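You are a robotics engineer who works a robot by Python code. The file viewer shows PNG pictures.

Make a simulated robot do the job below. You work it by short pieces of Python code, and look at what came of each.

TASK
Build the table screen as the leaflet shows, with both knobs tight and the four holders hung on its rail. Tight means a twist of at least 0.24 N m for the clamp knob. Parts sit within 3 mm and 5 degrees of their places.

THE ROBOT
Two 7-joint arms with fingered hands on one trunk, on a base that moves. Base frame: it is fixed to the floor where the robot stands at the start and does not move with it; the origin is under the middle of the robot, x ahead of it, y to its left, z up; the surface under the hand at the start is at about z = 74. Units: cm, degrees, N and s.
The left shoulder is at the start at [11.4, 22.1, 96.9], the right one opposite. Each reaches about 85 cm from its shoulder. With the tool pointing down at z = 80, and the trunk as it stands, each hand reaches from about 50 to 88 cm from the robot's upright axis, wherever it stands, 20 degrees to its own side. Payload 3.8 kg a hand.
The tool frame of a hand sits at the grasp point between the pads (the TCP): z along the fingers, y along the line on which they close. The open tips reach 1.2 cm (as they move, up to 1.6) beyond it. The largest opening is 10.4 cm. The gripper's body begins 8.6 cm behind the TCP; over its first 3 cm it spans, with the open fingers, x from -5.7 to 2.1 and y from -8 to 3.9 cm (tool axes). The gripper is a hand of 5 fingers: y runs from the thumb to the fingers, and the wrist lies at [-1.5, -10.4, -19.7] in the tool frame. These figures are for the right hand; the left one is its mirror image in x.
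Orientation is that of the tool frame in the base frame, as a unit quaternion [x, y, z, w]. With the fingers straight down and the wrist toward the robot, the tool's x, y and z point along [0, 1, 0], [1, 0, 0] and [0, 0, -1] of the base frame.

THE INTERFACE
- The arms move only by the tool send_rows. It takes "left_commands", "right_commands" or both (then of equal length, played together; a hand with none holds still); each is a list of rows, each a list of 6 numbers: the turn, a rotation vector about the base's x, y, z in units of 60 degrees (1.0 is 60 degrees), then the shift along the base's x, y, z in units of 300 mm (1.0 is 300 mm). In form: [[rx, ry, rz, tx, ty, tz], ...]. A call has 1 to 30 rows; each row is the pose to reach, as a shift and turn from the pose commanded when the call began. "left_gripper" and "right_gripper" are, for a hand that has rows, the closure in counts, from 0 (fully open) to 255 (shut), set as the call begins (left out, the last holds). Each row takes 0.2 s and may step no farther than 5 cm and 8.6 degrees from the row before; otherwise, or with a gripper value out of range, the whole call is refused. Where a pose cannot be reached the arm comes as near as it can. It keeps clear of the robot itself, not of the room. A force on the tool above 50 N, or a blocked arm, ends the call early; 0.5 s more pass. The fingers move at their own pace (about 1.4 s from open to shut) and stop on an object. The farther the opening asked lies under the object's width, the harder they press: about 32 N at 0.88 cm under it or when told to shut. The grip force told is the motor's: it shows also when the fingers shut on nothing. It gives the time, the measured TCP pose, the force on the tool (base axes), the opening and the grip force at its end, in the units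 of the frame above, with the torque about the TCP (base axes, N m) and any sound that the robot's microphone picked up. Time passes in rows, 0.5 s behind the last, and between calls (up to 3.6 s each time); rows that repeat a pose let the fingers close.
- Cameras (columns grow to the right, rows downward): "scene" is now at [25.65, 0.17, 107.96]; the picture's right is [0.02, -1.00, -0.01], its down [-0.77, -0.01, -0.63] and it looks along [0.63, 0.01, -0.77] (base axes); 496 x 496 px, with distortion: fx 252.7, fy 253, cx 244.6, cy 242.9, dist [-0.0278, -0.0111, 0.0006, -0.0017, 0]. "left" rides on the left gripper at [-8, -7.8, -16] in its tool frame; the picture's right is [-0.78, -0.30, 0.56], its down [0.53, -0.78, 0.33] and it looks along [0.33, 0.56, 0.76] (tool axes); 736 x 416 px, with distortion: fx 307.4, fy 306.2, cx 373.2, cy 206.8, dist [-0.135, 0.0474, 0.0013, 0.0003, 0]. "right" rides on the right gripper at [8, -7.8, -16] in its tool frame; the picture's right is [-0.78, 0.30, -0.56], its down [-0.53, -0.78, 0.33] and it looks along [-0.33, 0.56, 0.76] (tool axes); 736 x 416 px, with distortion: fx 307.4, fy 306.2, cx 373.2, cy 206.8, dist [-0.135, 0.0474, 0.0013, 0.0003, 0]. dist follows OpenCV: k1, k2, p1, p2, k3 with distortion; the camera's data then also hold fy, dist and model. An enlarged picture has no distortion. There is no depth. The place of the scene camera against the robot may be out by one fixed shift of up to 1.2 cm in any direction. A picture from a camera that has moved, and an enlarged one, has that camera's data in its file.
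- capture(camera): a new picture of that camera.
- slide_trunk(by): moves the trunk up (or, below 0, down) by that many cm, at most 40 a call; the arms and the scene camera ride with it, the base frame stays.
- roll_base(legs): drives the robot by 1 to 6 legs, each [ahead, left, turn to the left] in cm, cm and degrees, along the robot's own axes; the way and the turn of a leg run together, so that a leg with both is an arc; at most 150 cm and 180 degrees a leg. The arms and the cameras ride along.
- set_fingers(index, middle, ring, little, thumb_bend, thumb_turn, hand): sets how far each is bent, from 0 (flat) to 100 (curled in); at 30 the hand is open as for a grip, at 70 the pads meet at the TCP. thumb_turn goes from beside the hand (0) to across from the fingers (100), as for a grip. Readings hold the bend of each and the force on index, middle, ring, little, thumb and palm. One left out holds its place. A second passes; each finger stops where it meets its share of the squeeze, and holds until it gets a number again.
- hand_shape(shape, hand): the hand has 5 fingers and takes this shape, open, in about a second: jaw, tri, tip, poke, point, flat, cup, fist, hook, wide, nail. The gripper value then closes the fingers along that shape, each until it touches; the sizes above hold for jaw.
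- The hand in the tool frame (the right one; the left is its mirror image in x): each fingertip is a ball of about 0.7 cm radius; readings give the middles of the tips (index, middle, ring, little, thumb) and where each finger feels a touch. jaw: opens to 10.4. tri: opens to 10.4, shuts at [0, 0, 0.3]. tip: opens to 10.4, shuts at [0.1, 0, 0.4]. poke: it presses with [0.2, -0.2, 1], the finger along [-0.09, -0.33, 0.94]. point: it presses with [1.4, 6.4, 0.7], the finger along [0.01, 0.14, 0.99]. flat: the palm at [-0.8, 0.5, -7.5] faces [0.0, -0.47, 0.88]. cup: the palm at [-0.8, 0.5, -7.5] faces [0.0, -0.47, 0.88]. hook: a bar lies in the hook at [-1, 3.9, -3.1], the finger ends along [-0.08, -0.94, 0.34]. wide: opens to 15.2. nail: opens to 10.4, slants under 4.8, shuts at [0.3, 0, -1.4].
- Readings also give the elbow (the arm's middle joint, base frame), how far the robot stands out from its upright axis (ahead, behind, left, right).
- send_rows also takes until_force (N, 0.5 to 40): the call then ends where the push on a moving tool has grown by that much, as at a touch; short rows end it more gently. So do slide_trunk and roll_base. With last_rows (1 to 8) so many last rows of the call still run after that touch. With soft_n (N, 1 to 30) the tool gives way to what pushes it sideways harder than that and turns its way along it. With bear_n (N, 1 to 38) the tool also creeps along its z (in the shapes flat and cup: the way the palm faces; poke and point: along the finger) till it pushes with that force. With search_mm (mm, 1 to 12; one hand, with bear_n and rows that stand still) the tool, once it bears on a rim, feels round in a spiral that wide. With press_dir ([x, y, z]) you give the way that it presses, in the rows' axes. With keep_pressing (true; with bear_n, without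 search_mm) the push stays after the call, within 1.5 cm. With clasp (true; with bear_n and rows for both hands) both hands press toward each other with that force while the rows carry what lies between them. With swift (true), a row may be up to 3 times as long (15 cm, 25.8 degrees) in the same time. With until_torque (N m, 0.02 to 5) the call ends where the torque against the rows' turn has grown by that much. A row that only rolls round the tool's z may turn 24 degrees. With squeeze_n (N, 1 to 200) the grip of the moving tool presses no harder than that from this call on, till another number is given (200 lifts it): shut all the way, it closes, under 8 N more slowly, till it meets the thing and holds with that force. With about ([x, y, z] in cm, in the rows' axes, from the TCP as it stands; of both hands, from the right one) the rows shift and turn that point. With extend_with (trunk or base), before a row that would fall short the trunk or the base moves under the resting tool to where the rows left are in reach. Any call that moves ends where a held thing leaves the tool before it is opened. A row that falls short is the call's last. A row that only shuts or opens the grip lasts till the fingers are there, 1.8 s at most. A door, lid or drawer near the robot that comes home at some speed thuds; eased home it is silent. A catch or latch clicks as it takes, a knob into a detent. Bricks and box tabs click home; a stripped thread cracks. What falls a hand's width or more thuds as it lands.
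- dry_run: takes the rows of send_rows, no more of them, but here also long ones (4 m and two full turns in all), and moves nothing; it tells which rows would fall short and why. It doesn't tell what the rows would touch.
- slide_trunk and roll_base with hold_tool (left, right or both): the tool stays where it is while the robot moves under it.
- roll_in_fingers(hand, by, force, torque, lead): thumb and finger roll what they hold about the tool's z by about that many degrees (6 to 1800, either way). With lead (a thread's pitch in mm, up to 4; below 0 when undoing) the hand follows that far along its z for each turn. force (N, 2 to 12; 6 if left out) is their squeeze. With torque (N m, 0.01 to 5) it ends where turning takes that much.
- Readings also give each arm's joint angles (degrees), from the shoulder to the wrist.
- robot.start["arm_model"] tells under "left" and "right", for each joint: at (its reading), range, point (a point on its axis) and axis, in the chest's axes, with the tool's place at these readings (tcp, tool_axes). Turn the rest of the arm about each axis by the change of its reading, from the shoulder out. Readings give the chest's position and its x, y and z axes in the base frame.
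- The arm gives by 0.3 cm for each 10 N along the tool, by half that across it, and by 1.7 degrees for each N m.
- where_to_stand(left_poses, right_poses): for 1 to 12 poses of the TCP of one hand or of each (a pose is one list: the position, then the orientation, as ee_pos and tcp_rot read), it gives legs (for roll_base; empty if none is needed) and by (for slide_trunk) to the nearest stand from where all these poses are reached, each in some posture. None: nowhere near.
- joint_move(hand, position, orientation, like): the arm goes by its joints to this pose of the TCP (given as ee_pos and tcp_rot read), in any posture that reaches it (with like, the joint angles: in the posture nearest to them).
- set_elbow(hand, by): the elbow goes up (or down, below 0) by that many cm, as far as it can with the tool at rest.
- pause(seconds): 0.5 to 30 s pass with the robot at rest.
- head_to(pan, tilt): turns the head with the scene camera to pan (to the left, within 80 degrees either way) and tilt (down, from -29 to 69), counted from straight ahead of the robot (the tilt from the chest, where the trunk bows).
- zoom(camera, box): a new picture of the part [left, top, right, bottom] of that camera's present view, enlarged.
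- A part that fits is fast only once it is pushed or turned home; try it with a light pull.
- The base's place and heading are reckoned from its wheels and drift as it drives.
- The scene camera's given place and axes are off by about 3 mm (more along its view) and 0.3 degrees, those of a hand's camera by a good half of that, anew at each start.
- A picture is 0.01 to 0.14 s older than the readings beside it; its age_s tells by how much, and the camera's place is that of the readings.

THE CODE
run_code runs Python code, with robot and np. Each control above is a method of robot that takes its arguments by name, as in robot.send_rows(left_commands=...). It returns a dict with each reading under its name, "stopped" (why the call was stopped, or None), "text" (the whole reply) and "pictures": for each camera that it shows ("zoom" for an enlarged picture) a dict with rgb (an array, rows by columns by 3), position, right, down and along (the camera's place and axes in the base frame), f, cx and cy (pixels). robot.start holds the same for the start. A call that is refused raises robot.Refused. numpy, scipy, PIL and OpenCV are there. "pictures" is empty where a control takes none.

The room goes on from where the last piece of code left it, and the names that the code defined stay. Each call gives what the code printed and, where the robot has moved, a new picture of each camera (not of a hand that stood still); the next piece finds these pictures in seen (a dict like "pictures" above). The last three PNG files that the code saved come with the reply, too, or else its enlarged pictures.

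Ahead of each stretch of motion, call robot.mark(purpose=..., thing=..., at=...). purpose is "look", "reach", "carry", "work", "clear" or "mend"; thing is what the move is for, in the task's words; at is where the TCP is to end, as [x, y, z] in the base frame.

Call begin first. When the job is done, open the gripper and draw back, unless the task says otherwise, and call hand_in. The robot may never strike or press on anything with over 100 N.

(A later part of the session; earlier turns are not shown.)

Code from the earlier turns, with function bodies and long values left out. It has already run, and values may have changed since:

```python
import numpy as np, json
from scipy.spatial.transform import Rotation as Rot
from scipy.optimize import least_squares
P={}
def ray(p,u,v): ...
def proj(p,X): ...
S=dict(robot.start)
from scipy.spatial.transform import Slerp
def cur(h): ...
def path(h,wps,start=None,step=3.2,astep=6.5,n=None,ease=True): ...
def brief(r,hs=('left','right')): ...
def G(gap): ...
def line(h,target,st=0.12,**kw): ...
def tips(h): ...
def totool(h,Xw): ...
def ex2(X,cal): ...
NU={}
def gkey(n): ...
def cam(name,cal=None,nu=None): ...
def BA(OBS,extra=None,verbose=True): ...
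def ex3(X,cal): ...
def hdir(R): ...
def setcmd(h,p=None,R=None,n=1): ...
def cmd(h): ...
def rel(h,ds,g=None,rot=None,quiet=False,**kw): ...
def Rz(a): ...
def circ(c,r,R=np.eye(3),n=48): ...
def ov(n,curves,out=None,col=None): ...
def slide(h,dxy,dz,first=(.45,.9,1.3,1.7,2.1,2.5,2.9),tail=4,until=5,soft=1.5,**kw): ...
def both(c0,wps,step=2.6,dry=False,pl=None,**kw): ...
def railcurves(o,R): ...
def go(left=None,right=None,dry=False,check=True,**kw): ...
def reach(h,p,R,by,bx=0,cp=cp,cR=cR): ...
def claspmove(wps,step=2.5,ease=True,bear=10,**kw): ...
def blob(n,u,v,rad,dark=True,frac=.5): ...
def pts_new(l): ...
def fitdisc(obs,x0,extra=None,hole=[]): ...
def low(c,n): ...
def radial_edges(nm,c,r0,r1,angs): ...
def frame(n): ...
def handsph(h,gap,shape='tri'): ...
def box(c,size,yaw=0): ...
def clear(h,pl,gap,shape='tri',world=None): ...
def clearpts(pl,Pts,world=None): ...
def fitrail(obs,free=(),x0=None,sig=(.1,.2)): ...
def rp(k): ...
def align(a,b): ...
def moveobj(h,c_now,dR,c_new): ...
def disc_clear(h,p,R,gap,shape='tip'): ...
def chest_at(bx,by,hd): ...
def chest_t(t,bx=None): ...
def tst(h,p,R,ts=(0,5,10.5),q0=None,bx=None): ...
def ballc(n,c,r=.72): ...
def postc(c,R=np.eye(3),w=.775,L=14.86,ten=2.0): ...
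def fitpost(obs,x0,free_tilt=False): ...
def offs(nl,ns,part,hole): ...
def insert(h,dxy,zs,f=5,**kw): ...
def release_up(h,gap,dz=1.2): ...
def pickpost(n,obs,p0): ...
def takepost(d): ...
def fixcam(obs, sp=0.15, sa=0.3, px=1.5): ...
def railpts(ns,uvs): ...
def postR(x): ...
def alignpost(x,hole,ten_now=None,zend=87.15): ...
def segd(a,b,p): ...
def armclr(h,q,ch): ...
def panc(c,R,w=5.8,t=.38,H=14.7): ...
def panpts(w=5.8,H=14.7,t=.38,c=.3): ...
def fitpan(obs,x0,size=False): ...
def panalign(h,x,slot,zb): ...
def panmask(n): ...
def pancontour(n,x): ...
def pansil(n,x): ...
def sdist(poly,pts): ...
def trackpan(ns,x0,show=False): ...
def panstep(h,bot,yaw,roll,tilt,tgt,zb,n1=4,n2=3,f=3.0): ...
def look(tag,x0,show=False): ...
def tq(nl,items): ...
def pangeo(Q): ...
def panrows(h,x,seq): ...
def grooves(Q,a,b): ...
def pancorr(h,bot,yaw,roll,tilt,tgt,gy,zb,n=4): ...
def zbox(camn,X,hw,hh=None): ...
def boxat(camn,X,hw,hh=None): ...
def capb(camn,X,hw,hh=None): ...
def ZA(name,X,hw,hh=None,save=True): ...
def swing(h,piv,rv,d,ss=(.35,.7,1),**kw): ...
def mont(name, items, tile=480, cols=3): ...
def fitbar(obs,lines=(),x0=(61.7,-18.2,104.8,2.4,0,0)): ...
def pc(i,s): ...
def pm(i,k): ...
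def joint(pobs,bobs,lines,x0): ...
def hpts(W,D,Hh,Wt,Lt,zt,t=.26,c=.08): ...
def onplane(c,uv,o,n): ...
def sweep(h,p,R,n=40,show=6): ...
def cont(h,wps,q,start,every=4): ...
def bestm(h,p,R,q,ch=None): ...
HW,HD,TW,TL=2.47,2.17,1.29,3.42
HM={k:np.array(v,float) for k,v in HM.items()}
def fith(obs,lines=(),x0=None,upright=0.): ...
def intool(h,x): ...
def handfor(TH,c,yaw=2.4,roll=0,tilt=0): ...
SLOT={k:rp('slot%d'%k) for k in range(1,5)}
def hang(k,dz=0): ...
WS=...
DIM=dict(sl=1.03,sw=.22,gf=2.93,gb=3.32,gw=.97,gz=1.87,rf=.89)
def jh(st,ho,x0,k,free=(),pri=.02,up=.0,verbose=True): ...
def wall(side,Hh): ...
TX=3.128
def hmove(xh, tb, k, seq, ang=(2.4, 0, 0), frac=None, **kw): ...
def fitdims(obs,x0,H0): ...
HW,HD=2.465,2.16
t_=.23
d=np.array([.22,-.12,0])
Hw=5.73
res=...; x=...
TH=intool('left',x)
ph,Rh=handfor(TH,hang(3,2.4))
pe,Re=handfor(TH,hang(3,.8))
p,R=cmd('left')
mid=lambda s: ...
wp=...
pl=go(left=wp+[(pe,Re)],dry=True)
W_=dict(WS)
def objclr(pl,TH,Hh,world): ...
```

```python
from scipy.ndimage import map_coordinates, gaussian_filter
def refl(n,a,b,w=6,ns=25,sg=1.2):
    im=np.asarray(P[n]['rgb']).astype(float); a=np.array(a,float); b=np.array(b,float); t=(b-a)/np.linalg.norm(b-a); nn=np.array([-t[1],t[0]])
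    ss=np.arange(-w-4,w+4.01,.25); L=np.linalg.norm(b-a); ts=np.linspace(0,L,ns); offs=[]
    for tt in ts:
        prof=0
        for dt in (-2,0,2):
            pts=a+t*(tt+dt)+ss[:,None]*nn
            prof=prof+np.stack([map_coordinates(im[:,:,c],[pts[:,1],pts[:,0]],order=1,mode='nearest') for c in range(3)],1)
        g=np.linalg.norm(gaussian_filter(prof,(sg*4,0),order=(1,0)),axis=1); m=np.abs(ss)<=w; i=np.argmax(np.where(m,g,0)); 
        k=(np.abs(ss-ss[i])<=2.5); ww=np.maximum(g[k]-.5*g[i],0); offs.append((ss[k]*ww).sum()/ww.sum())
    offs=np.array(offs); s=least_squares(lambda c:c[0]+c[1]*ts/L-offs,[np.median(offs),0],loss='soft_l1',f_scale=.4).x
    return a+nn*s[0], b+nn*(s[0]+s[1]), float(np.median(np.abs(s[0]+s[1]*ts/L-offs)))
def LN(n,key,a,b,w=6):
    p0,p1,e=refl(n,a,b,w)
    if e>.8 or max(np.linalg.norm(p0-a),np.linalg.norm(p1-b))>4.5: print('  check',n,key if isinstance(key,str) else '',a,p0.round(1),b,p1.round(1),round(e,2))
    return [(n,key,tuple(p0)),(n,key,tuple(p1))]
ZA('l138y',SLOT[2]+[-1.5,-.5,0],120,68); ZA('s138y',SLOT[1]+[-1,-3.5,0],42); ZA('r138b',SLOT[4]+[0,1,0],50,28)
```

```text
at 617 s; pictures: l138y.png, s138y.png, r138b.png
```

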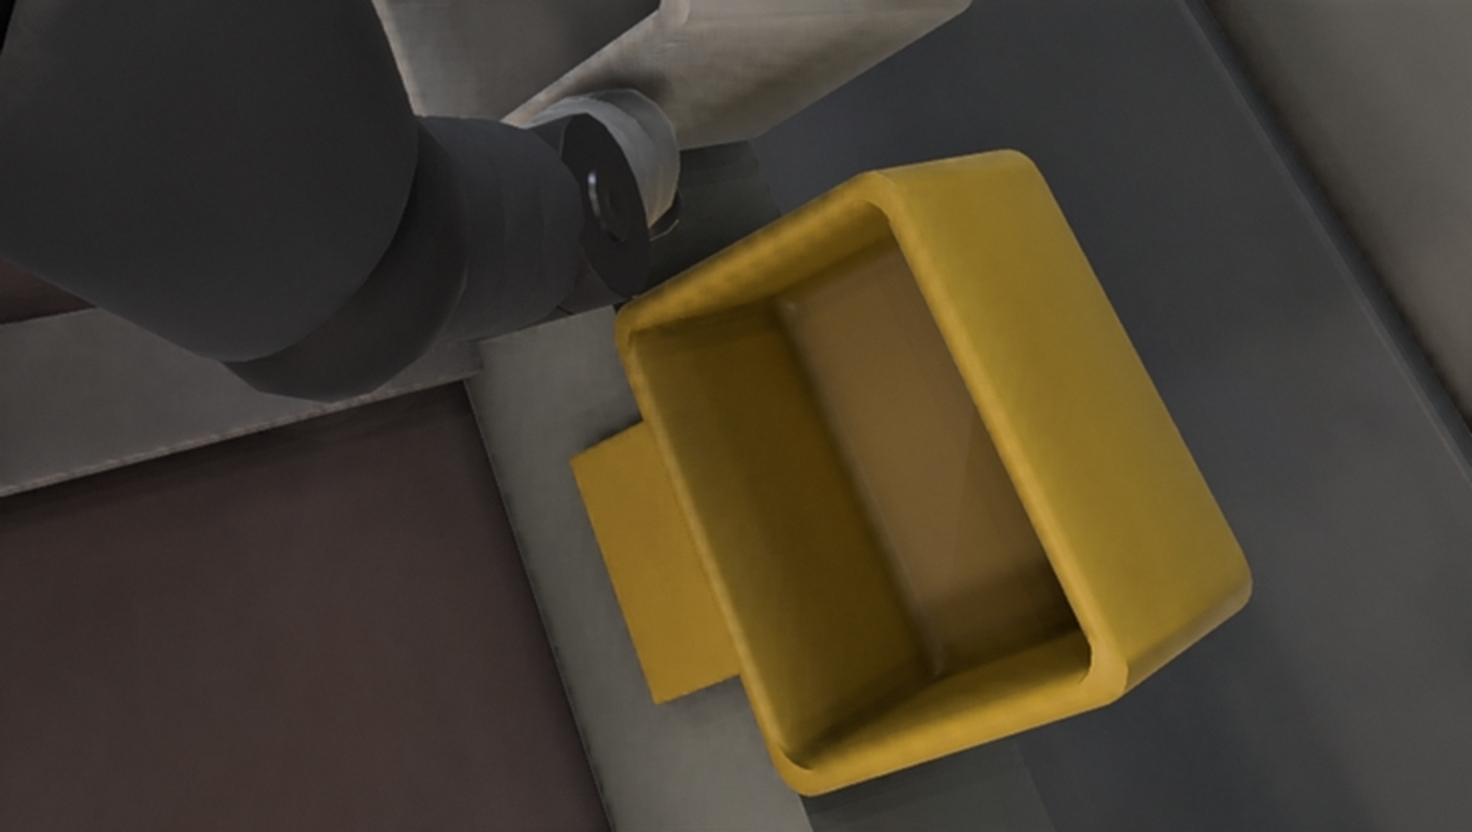

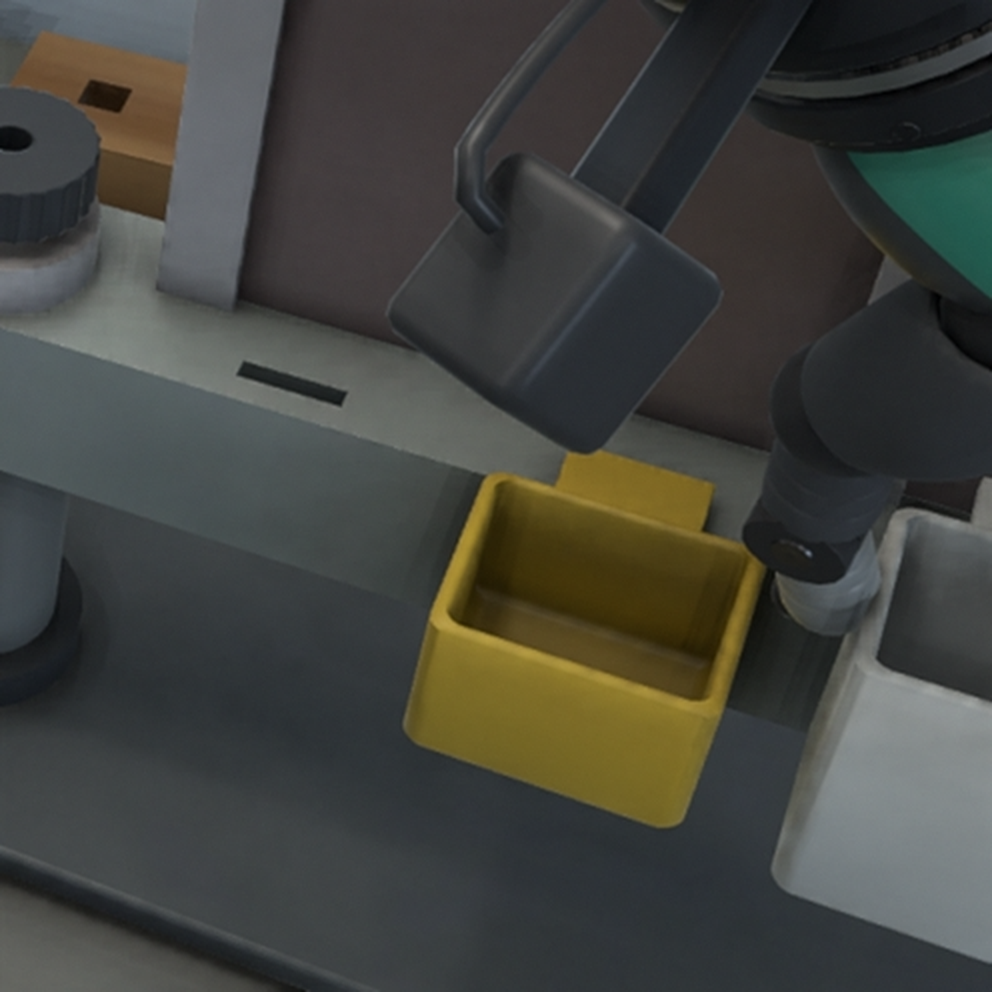

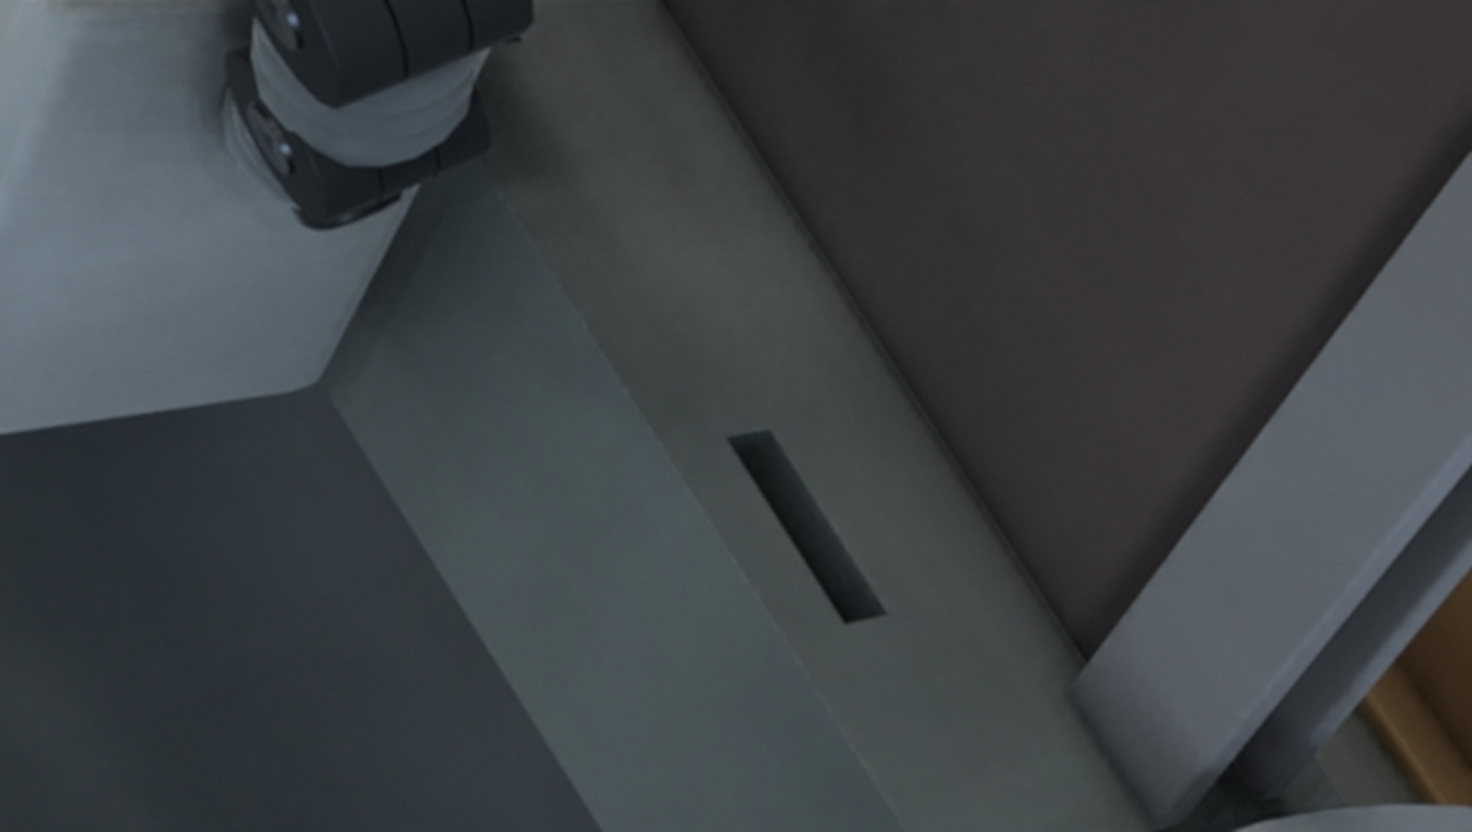

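```python
HDIM=dict(W=2.465,D=2.16,t=.23,rc=.38,Hy=3.43,Hw=5.73,Hr=4.42,Hb=7.55,TL=3.42,TW=1.29,RH=3.97)
HSD=dict(W=.02,D=.02,t=.03,rc=.1,Hy=.1,Hw=.04,Hr=.1,Hb=.1,TL=.015,TW=.015,RH=.03)
def feat(ob,k,D):
    if ob=='rail':
        if k in('edge','edgeb'): z=0 if k=='edge' else -D['RH']; return SLOT[1]+Rz(2.4)@[-.9,0,z],SLOT[4]+Rz(2.4)@[-.9,0,z],0
        c=SLOT[int(k[0])]; sw,sl=DIM['sw'],DIM['sl']
        if len(k)==3: return c+Rz(2.4)@[sw*(1 if k[1]=='B' else -1),sl*(1 if k[2]=='L' else -1),0],None,0
        a,b={'F':([-sw,1,0],[-sw,-1,0]),'B':([sw,1,0],[sw,-1,0])}[k[1]]; return c+Rz(2.4)@a,c+Rz(2.4)@b,0
    W,Dd,t,rc,Hh,TL_,TW_=D['W'],D['D'],D['t'],D['rc'],D['H'+ob],D['TL'],D['TW']
    if k[0] in 'oib':
        ins=t if k[0]=='i' else 0; z=-Hh if k[0]=='b' else 0; w,d=W-ins,Dd-ins
        a,b={'L':([-1,w,z],[1,w,z]),'R':([-1,-w,z],[1,-w,z]),'F':([-d,1,z],[-d,-1,z]),'B':([d,1,z],[d,-1,z])}[k[1]]; return np.array(a,float),np.array(b,float),0
    if k[0]=='v': x=(Dd-rc)*(1 if k[1]=='B' else -1); y=(W-rc)*(1 if k[2]=='L' else -1); return np.array([x,y,0.]),np.array([x,y,-3.]),rc
    if k in('tTL','tTR','uTL','uTR'): return np.array([TL_,TW_*(1 if k[2]=='L' else -1),0 if k[0]=='t' else -.38]),None,0
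    if k=='tT': return np.array([TL_,1,0.]),np.array([TL_,-1,0.]),0
    if k in('tL','tR','uL','uR'): y=TW_*(1 if k[1]=='L' else -1); z=0 if k[0]=='t' else -.38; return np.array([2.2,y,z]),np.array([3.4,y,z]),0
    if k[0]=='g': return np.array([DIM['gb'] if k[1]=='B' else DIM['gf'],DIM['gw']*(1 if k[2]=='L' else -1),-DIM['gz']]),None,0
SLOTOF={'b':1,'y':2,'w':3,'r':4}
def tongue(x): return x[:3]+postR(x)@[TX,0,-DIM['gz']]
def multi(obs,poses,held=None,sig=.015,show=True,seated=True):
    obs_=[o for o in obs]; keys=list(dict.fromkeys(gkey(o[0]) for o in obs_)); obn=list(poses); dn=list(HDIM); no=6*len(obn); nd=len(dn)
    def unpack(x):
        Ps={o:x[6*i:6*i+6] for i,o in enumerate(obn)}; D=dict(zip(dn,x[no:no+nd])); nu=dict(NU)
        for i,kk in enumerate(keys): nu[kk]=x[no+nd+6*i:no+nd+6*i+6]
        return Ps,D,nu
    def res(x,lab=False):
        Ps,D,nu=unpack(x); C={n:cam(n,nu=nu) for n in set(o[0] for o in obs_)}; Rs={o:postR(Ps[o]) for o in obn}; out=[]; L=[]
        for n,(ob,k),uv in obs_:
            A,B,r=feat(ob,k,D); c=C[n]
            if ob!='rail': A=Ps[ob][:3]+Rs[ob]@A; B=None if B is None else Ps[ob][:3]+Rs[ob]@B
            if B is None: e=list((proj(c,[A])[0]-np.array(uv))/c['f']*((A-c['position'])@c['along']))
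            else:
                o_,d=ray(c,*uv); nn=np.cross(d,B-A); dd=(A-o_)@nn/np.linalg.norm(nn); e=[abs(dd)-r if r else dd]
            out+=e; L+=[(n,ob,k)]*len(e)
        if lab: return np.array(out),L
        pr=[(x[no+i]-HDIM[k])/HSD[k] for i,k in enumerate(dn)]
        for i in range(len(keys)): e=x[no+nd+6*i:no+nd+6*i+6]; pr+=list(e[:3]/.15)+list(e[3:]/.3)
        for o in obn:
            if o!=held and seated:
                dv=Rz(-2.4)@(Ps[o][:3]+Rs[o]@[TX,0,-.38]-SLOT[SLOTOF[o]]); pr+=list(dv/[.025,.025,.015 if seated is True else 1])+[(Ps[o][3]-2.4)/.7,Ps[o][4]/.4,Ps[o][5]/1.5]
        return np.r_[np.array(out)/sig,pr]
    x0=np.r_[np.ravel([poses[o] for o in obn]),[HDIM[k] for k in dn],np.zeros(6*len(keys))]
    s=least_squares(res,x0,loss='soft_l1',f_scale=1.5); Ps,D,nu=unpack(s.x); cov=np.linalg.inv(s.jac.T@s.jac); r,L=res(s.x,True)
    if show:
        print('rms %.3f'%np.sqrt((r**2).mean()),'bad',[(l,round(v,2)) for l,v in zip(L,r) if abs(v)>.04]); print({k:round(float(v),3) for k,v in D.items()})
    for i,o in enumerate(obn):
        x=Ps[o]; J=np.array([(tongue(x+np.eye(6)[j]*1e-3)-tongue(x))/1e-3 for j in range(6)]).T; sd=np.sqrt(np.diag(J@cov[6*i:6*i+6,6*i:6*i+6]@J.T))
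        print(o,x.round(2),'tongue-slot',(Rz(-2.4)@(tongue(x)-SLOT[SLOTOF[o]])).round(3),'sd',sd.round(3))
    return Ps,D,nu
def LL(n,ob,d):
    out=[]
    for k,a,b in d: out+=LN(n,(ob,k),a,b)
    return out
def PT(n,ob,d): return [(n,(ob,k),uv) for k,uv in d.items()]
obs=LL('l138','w',[('oR',(470,220),(612,77)),('iF',(650,104),(775,393)),('iL',(635,541),(770,451)),('bF',(947,133),(1085,388)),('bL',(890,562),(1078,446)),('vFR',(665,63),(910,103)),('vBL',(808,579),(865,570))])\
 +LL('l138y','y',[('oR',(640,295),(855,179)),('iF',(897,235),(1085,630)),('bF',(1040,175),(1245,558)),('vFR',(890,169),(1000,151)),('tT',(574,470),(654,695)),('tR',(578,455),(636,424)),('oL',(825,792),(1100,707)),('bL',(1130,690),(1238,611))])\
 +LL('l138','rail',[('edge',(617,5),(637,54))])+LL('l138y','rail',[('edge',(803,802),(812,828))])+PT('l138','rail',{'4BL':(453,149)})\
 +LL('s138','w',[('iF',(375,437),(610,511)),('bF',(290,640),(520,720)),('vFR',(645,530),(556,705)),('vFL',(296,500),(270,600)),('tT',(462,263),(512,277)),('tL',(455,268),(448,298))])\
 +LL('s138','rail',[('edgeb',(630,601),(980,718))])+PT('s138','rail',{'4FR':(936,517),'4BR':(939,500)})\
 +LL('s138y','y',[('iF',(468,627),(690,698)),('bF',(425,748),(650,824)),('vFR',(718,730),(690,810)),('vFL',(425,635),(406,712)),('tT',(612,453),(708,482)),('tR',(712,490),(704,525)),('oL',(480,490),(438,598))])\
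 +PT('s138y','rail',{'1FL':(237,376),'1BL':(244,361),'1BR':(348,392),'1FR':(341,406)})+LL('s138y','rail',[('edge',(20,333),(460,467)),('edgeb',(80,492),(400,594))])\
 +LL('r138','w',[('bF',(392,402),(535,635)),('bR',(590,650),(795,620)),('vFL',(468,120),(390,372)),('iF',(507,132),(648,358)),('oL',(495,98),(695,102)),('iR',(685,379),(755,377)),('vBR',(868,508),(822,600))])+PT('r138','w',{'tTR':(982,305),'uTR':(975,323)})\
 +LL('r138','y',[('bF',(215,58),(355,280)),('iF',(340,15),(400,108))])\
 +PT('r138b','rail',{'4FL':(727,437),'4BL':(770,429),'4BR':(887,614),'4FR':(846,623)})+LL('r138b','rail',[('edge',(520,220),(890,810)),('edgeb',(340,410),(595,820))])
Ps,D,nu=multi(obs,{'w':np.r_[hang(3,2.4)-[.45,0,0],2.4,0,0],'y':np.r_[hang(2),2.4,0,0]},held='w'); print([np.round(nu[k],2) for k in dict.fromkeys(gkey(o[0]) for o in obs)])
```

```text
check l138  (470, 220) [470.9 220.9] (612, 77) [609.5  74.5] 1.77
  check s138y  (80, 492) [ 78.8 495.7] (400, 594) [398.2 599.8] 0.14
rms 0.302 bad [(('l138', 'w', 'oR'), np.float64(0.12)), (('l138y', 'y', 'bL'), np.float64(0.36)), (('l138', 'rail', 'edge'), np.float64(-2.26)), (('l138', 'rail', 'edge'), np.float64(-2.26)), (('s138', 'w', 'vFL'), np.float64(0.21)), (('r138', 'w', 'oL'), np.float64(-0.04))]
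{'W': 2.491, 'D': 2.177, 't': 0.265, 'rc': 0.351, 'Hy': 3.239, 'Hw': 5.634, 'Hr': 4.42, 'Hb': 7.55, 'TL': 3.446, 'TW': 1.293, 'RH': 3.977}
w [ 55.93 -21.41  89.45   2.52  -0.25   0.65] tongue-slot [-0.493 -0.013  0.875] sd [0.017 0.011 0.022]
y [ 56.09 -14.89  86.94   2.59   0.2   -2.  ] tongue-slot [ 0.025  0.024 -1.485] sd [0.021 0.014 0.014]
[array([ 0.01,  0.05, -0.01, -0.34, -0.19,  0.05]), array([ 0.15, -0.12,  0.  , -0.  ,  0.05,  0.09]), array([-0.05,  0.21, -0.03, -0.04, -0.05,  0.  ])]
at 617 s; pictures: none, as the robot has not moved
```

```python
def drop(obs,*ks): return [o for o in obs if (o[0],)+o[1] not in ks]
obs=[(n,('rail','edgeb') if (n,)+k==('l138','rail','edge') else k,uv) for n,k,uv in obs]
obs=drop(obs,('l138y','y','bL'),('s138','w','vFL'),('l138','w','oR'))+LL('l138','w',[('oR',(527,158),(612,75))])
Ps,D,nu=multi(obs,Ps,held='w'); print([np.round(nu[k],2) for k in dict.fromkeys(gkey(o[0]) for o in obs)])
```

```text
rms 0.010 bad []
{'W': 2.483, 'D': 2.176, 't': 0.259, 'rc': 0.322, 'Hy': 3.246, 'Hw': 5.651, 'Hr': 4.42, 'Hb': 7.55, 'TL': 3.447, 'TW': 1.293, 'RH': 3.977}
w [ 55.92 -21.42  89.45   2.56  -0.21   0.63] tongue-slot [-0.506 -0.012  0.882] sd [0.017 0.011 0.021]
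y [ 56.08 -14.88  86.95   2.46  -0.01  -1.91] tongue-slot [ 0.011  0.018 -1.481] sd [0.022 0.014 0.014]
[array([-0.02,  0.05, -0.  , -0.16, -0.01,  0.  ]), array([ 0.1 , -0.04, -0.04, -0.05, -0.  ,  0.02]), array([-0.08,  0.18, -0.01, -0.01, -0.1 ,  0.03])]
at 617 s; pictures: none, as the robot has not moved
```

```python
def segs(obs,Ps,D,nu):
    out=[]; i=0
    while i<len(obs):
        n,(ob,k),uv=obs[i]; A,B,r=feat(ob,k,D)
        if B is None: i+=1; continue
        c=cam(n,nu=nu); ends=[]; o0=np.zeros(3) if ob=='rail' else Ps[ob][:3]; R=np.eye(3) if ob=='rail' else postR(Ps[ob])
        for j in (i,i+1):
            o_,d=ray(c,*obs[j][2]); o_=R.T@(o_-o0); d=R.T@d; u=(B-A)/np.linalg.norm(B-A)
            t=np.linalg.lstsq(np.c_[d,-u],A-o_,rcond=None)[0]; ends.append(o_+t[0]*d)
        out.append((n,ob,k,ends)); i+=2
    return out
def remeasure(SG,ren,Ps,held,extra=(),ws=(12,5),nu0=None,cut=.9):
    nu=nu0 or dict(NU)
    for w in ws:
        o2=list(extra)
        for n,ob,k,ends in SG:
            m=ren.get(n)
            if m is None: continue
            X=np.array(ends) if ob=='rail' else Ps[ob][:3]+np.array(ends)@postR(Ps[ob]).T; c=cam(m,nu=nu); uv=proj(c,X); H_,W_=c['rgb'].shape[:2]
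            ts=np.linspace(0,1,41); pts=uv[0]+ts[:,None]*(uv[1]-uv[0]); ok=(pts[:,0]>3)&(pts[:,0]<W_-4)&(pts[:,1]>3)&(pts[:,1]<H_-4)
            if ok.sum()<10: continue
            a,b=pts[ok][0],pts[ok][-1]; p0,p1,e=refl(m,a,b,w)
            if e<cut: o2+=[(m,(ob,k),tuple(p0)),(m,(ob,k),tuple(p1))]
        Ps,D,nu=multi(o2,Ps,held=held,show=(w==ws[-1]))
    print(len(o2),'obs'); return Ps,D,nu,o2
SGw=segs(obs,Ps,D,nu); nu_old=nu; keys_old={c:gkey(c+'138') for c in 'lsr'}
HDIM.update(W=2.483,D=2.176,t=.259,rc=.33,Hy=3.25,Hw=5.65,TL=3.445)
xh=Ps['w']; tb=tongue(xh)
r=hmove(xh,tb,3,[(-.3,0,.7),(-.08,0,.42),(-.01,0,.22)])
ZA('l139',SLOT[3]+[-2.5,0,-.5],130,73); ZA('l139y',SLOT[2]+[-1.5,-.5,0],120,68,save=False); ZA('s139y',SLOT[1]+[-1,-3.5,0],42,save=False); ZA('r139b',SLOT[4]+[0,1,0],50,28,save=False); ZA('s139',SLOT[3]+[-2.5,0,-.5],45); ZA('r139',SLOT[3]+[-2.3,-1,-.5],80,45)
def carry(nu_old,old,new):
    nu=dict(NU)
    for c in 'sr': nu[gkey(c+new)]=nu_old[gkey(c+old)]
    return nu
def samept(obs,old,new,nu_old,nu_new,cs='sr'):
    # static points seen by the resting cameras: carry their pixels over to the new zooms
    out=[]
    for n,(ob,k),uv in obs:
        if ob=='rail' and len(k)==3 and n[0] in cs:
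            m=n.replace(old,new); o_,d=ray(cam(n,nu=nu_old),*uv); X=feat(ob,k,HDIM)[0]; X=o_+d*((X-o_)@d)/(d@d); out.append((m,(ob,k),tuple(proj(cam(m,nu=nu_new),[X])[0])))
    return out
P0=dict(Ps); P0['w']=np.r_[SLOT[3]+Rz(2.4)@[-.01-TX,0,.22+DIM['gz']],2.4,0,0]
ren={n:n.replace('138','139') for n in set(o[0] for o in obs)}
Ps2,D2,nu2,obs2=remeasure(SGw,ren,P0,'w',ws=(14,8,4),nu0=carry(nu_old,'138','139'))
for c in 'sr': print(P[c+'138']['position'],P[c+'139']['position'])
```

```text
rows [[0.2, 0.02, -0.2], [0.41, 0.03, -0.5], [0.48, 0.04, -0.7]] rot [ 0.21 -0.63 -0.16]
t 617.6 stopped: None
  left [56.55, -21.37, 88.41] F [0.1, 0.2, -0.2] M [-0.01, -0.01, -0.01] gap 4.07 gf 6.2 ff [4.1, 0.0, 0.1, 0.0, 4.2, 0.0]
   > left_touch: [[-0.05, 2.5, 0.33], -, -, -, [0.04, -2.48, 0.35]]
   > left joints allow a turn about the tool's z of: [130.0, -200.0]
w [ 56.46 -21.23  88.78   3.15   1.28   1.92] tongue-slot [0.007 0.237 0.144] sd [0.03  0.033 0.033]
y [ 56.09 -14.91  86.95   2.52   0.11  -1.77] tongue-slot [ 0.016  0.    -1.486] sd [0.022 0.025 0.015]
w [ 56.46 -21.26  88.78   3.25   1.43   1.9 ] tongue-slot [0.006 0.217 0.147] sd [0.03  0.031 0.035]
y [ 56.08 -14.91  86.95   2.54   0.07  -1.85] tongue-slot [ 0.017 -0.001 -1.486] sd [0.022 0.025 0.015]
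rms 0.008 bad []
{'W': 2.489, 'D': 2.188, 't': 0.275, 'rc': 0.353, 'Hy': 3.221, 'Hw': 5.621, 'Hr': 4.42, 'Hb': 7.55, 'TL': 3.451, 'TW': 1.301, 'RH': 3.977}
w [ 56.46 -21.25  88.77   3.19   1.42   1.93] tongue-slot [-0.     0.221  0.133] sd [0.03  0.03  0.036]
y [ 56.08 -14.91  86.94   2.54   0.07  -1.92] tongue-slot [ 0.01  -0.    -1.486] sd [0.023 0.025 0.015]
82 obs
[ 14.54 -17.02 128.02] [ 14.54 -17.01 128.03]
[ 37.01 -45.16 116.47] [ 37.   -45.16 116.47]
at 618 s; pictures: scene, left, l139.png, s139.png, r139.png
```

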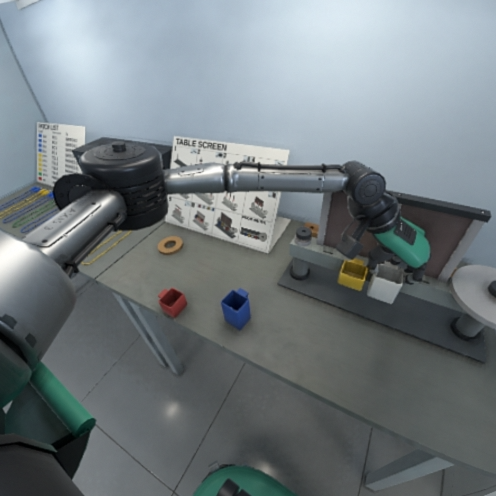

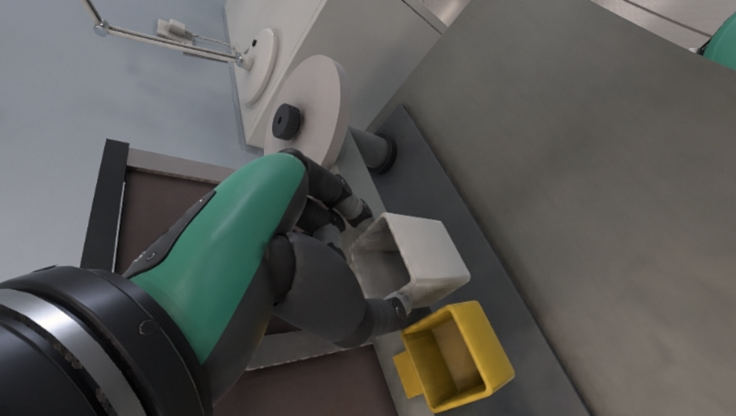

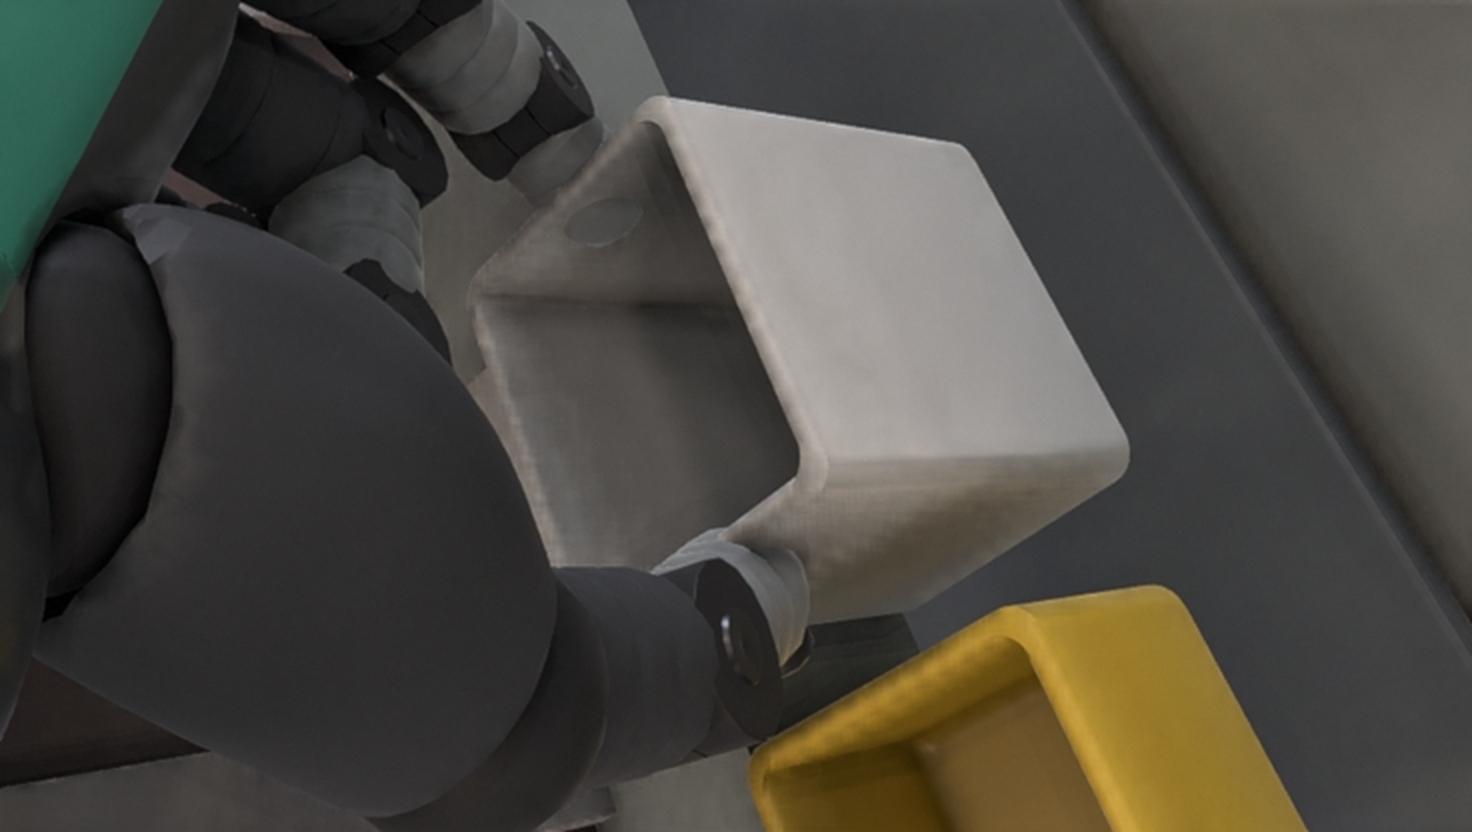

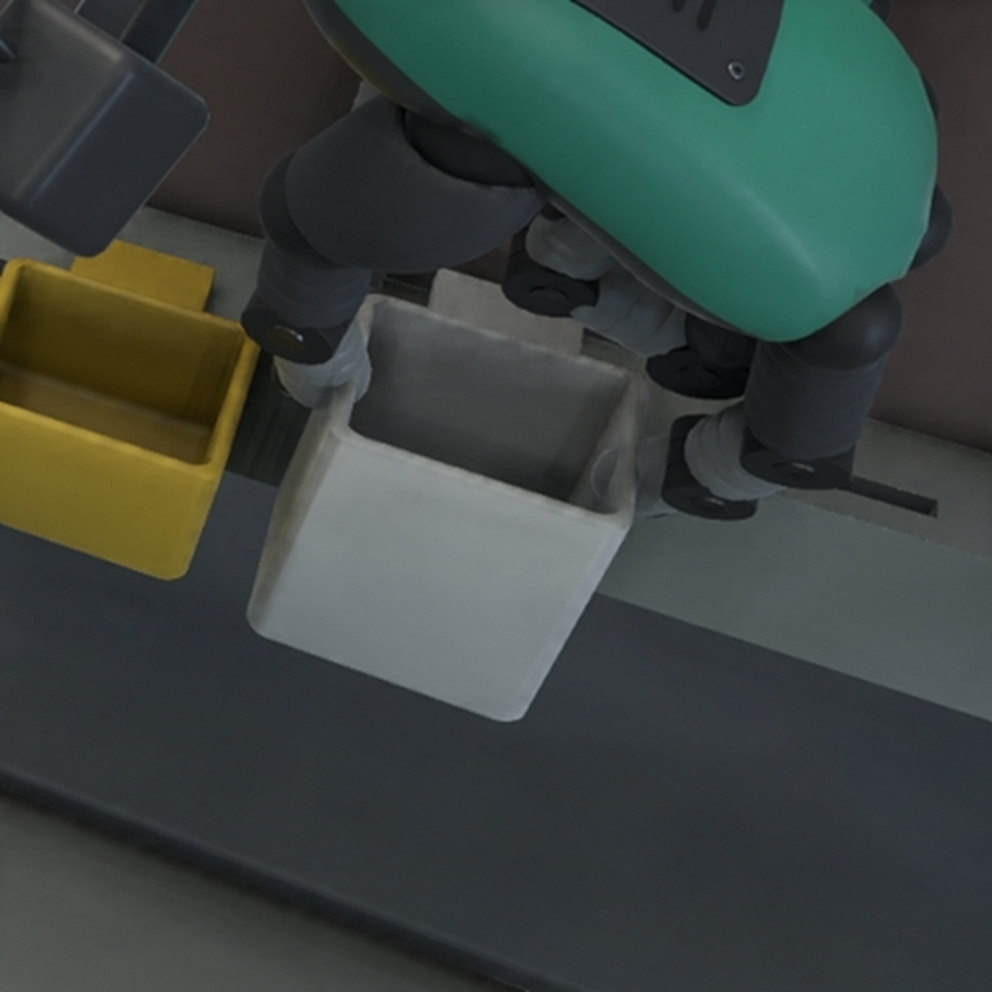

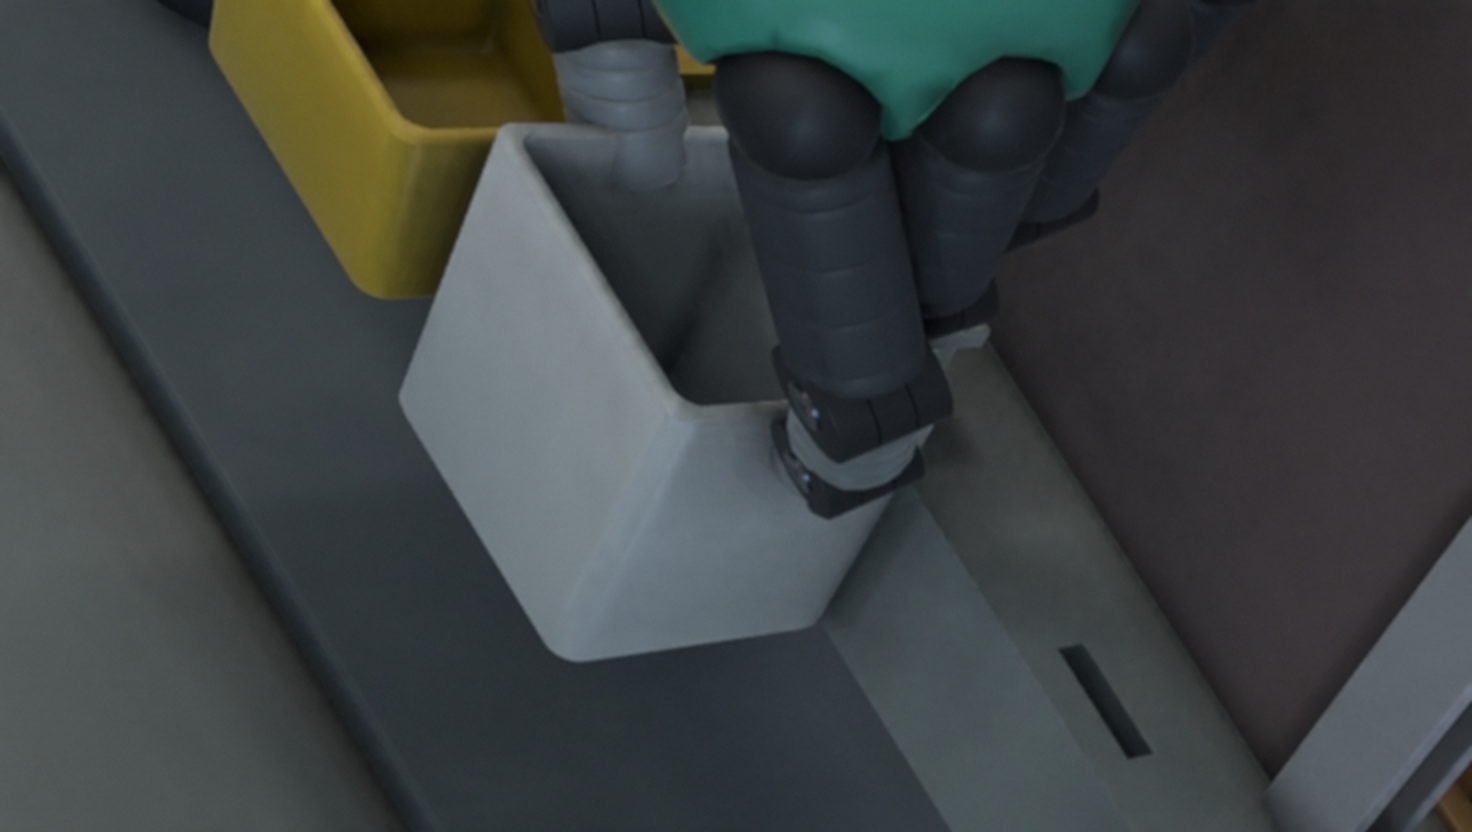

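```python
ex=samept(obs,'138','139',nu_old,carry(nu_old,'138','139'))
Ps2,D2,nu2,obs2=remeasure(SGw,ren,Ps2,'w',extra=ex,ws=(4,),nu0=nu2)
def shots(tag,k=3):
    ZA('l'+tag,SLOT[k]+[-2.5,0,-.5],130,73); ZA('l'+tag+'y',SLOT[k-1]+[-1.5,-.5,0],120,68,save=False); ZA('s'+tag+'y',SLOT[1]+[-1,-3.5,0],42,save=False); ZA('r'+tag+'b',SLOT[4]+[0,1,0],50,28,save=False); ZA('s'+tag,SLOT[k]+[-2.5,0,-.5],45); ZA('r'+tag,SLOT[k]+[-2.3,-1,-.5],80,45)
xh=Ps2['w']; tb=tongue(xh)
r=hmove(xh,tb,3,[(0,.12,.2),(0,.02,.22),(0,0,.2)],ang=(2.4,0,.4),squeeze_n=5)
print(S['left_fingertips'][0],S['left_fingertips'][4])
shots('140')
P0=dict(Ps2); P0['w']=np.r_[SLOT[3]+Rz(2.4)@[-TX,0,.2+DIM['gz']],2.4,0,.4]
ren={n:n.replace('138','140') for n in set(o[0] for o in obs)}; n0=carry(nu_old,'138','140')
Ps3,D3,nu3,obs3=remeasure(SGw,ren,P0,'w',extra=samept(obs,'138','140',nu_old,n0),ws=(14,8,4),nu0=n0)
```

```text
rms 0.011 bad [(('l139', 'w', 'oR'), np.float64(0.05))]
{'W': 2.488, 'D': 2.185, 't': 0.282, 'rc': 0.344, 'Hy': 3.215, 'Hw': 5.616, 'Hr': 4.42, 'Hb': 7.55, 'TL': 3.461, 'TW': 1.301, 'RH': 3.978}
w [ 56.48 -21.24  88.73   3.16   1.4    1.94] tongue-slot [0.021 0.232 0.092] sd [0.02  0.014 0.027]
y [ 56.07 -14.89  86.94   2.53   0.07  -1.98] tongue-slot [ 0.006  0.016 -1.485] sd [0.023 0.014 0.015]
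92 obs
rows [[-0.04, -0.07, 0.07], [-0.06, -0.13, 0.06], [-0.06, -0.15, 0.04]] rot [-1.42 -1.53 -0.75]
t 618.3 stopped: None
  left [56.48, -21.41, 88.45] F [-0.5, 0.4, -0.1] M [0.02, 0.02, 0.04] gap 3.84 gf 5.5 ff [4.8, 0.1, 0.1, 0.0, 4.7, 0.0]
   > left_touch: [[-0.02, 2.5, 0.36], -, -, -, [-0.06, -2.47, 0.26]]
   > left joints allow a turn about the tool's z of: [130.0, -200.0]
[0.0, 2.6, 0.4] [0.06, -2.85, 0.3]
w [ 56.41 -21.41  88.83   2.27  -0.09  -0.01] tongue-slot [ 0.009 -0.04   0.296] sd [0.019 0.013 0.026]
y [ 56.09 -14.89  86.95   2.52   0.07  -1.71] tongue-slot [ 0.019  0.012 -1.486] sd [0.023 0.014 0.014]
w [ 56.4  -21.42  88.83   2.33   0.05  -0.16] tongue-slot [ 0.007 -0.044  0.301] sd [0.019 0.014 0.026]
y [ 56.09 -14.89  86.94   2.52   0.05  -1.9 ] tongue-slot [ 0.022  0.012 -1.487] sd [0.023 0.014 0.014]
rms 0.008 bad [(('l140', 'w', 'iL'), np.float64(-0.04))]
{'W': 2.491, 'D': 2.186, 't': 0.265, 'rc': 0.365, 'Hy': 3.232, 'Hw': 5.633, 'Hr': 4.42, 'Hb': 7.55, 'TL': 3.446, 'TW': 1.299, 'RH': 3.972}
w [ 56.4  -21.42  88.83   2.33   0.05  -0.16] tongue-slot [ 0.007 -0.044  0.301] sd [0.019 0.014 0.025]
y [ 56.09 -14.89  86.94   2.52   0.05  -1.91] tongue-slot [ 0.021  0.012 -1.487] sd [0.023 0.014 0.014]
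88 obs
at 618 s; pictures: scene, l140.png, s140.png, r140.png
```

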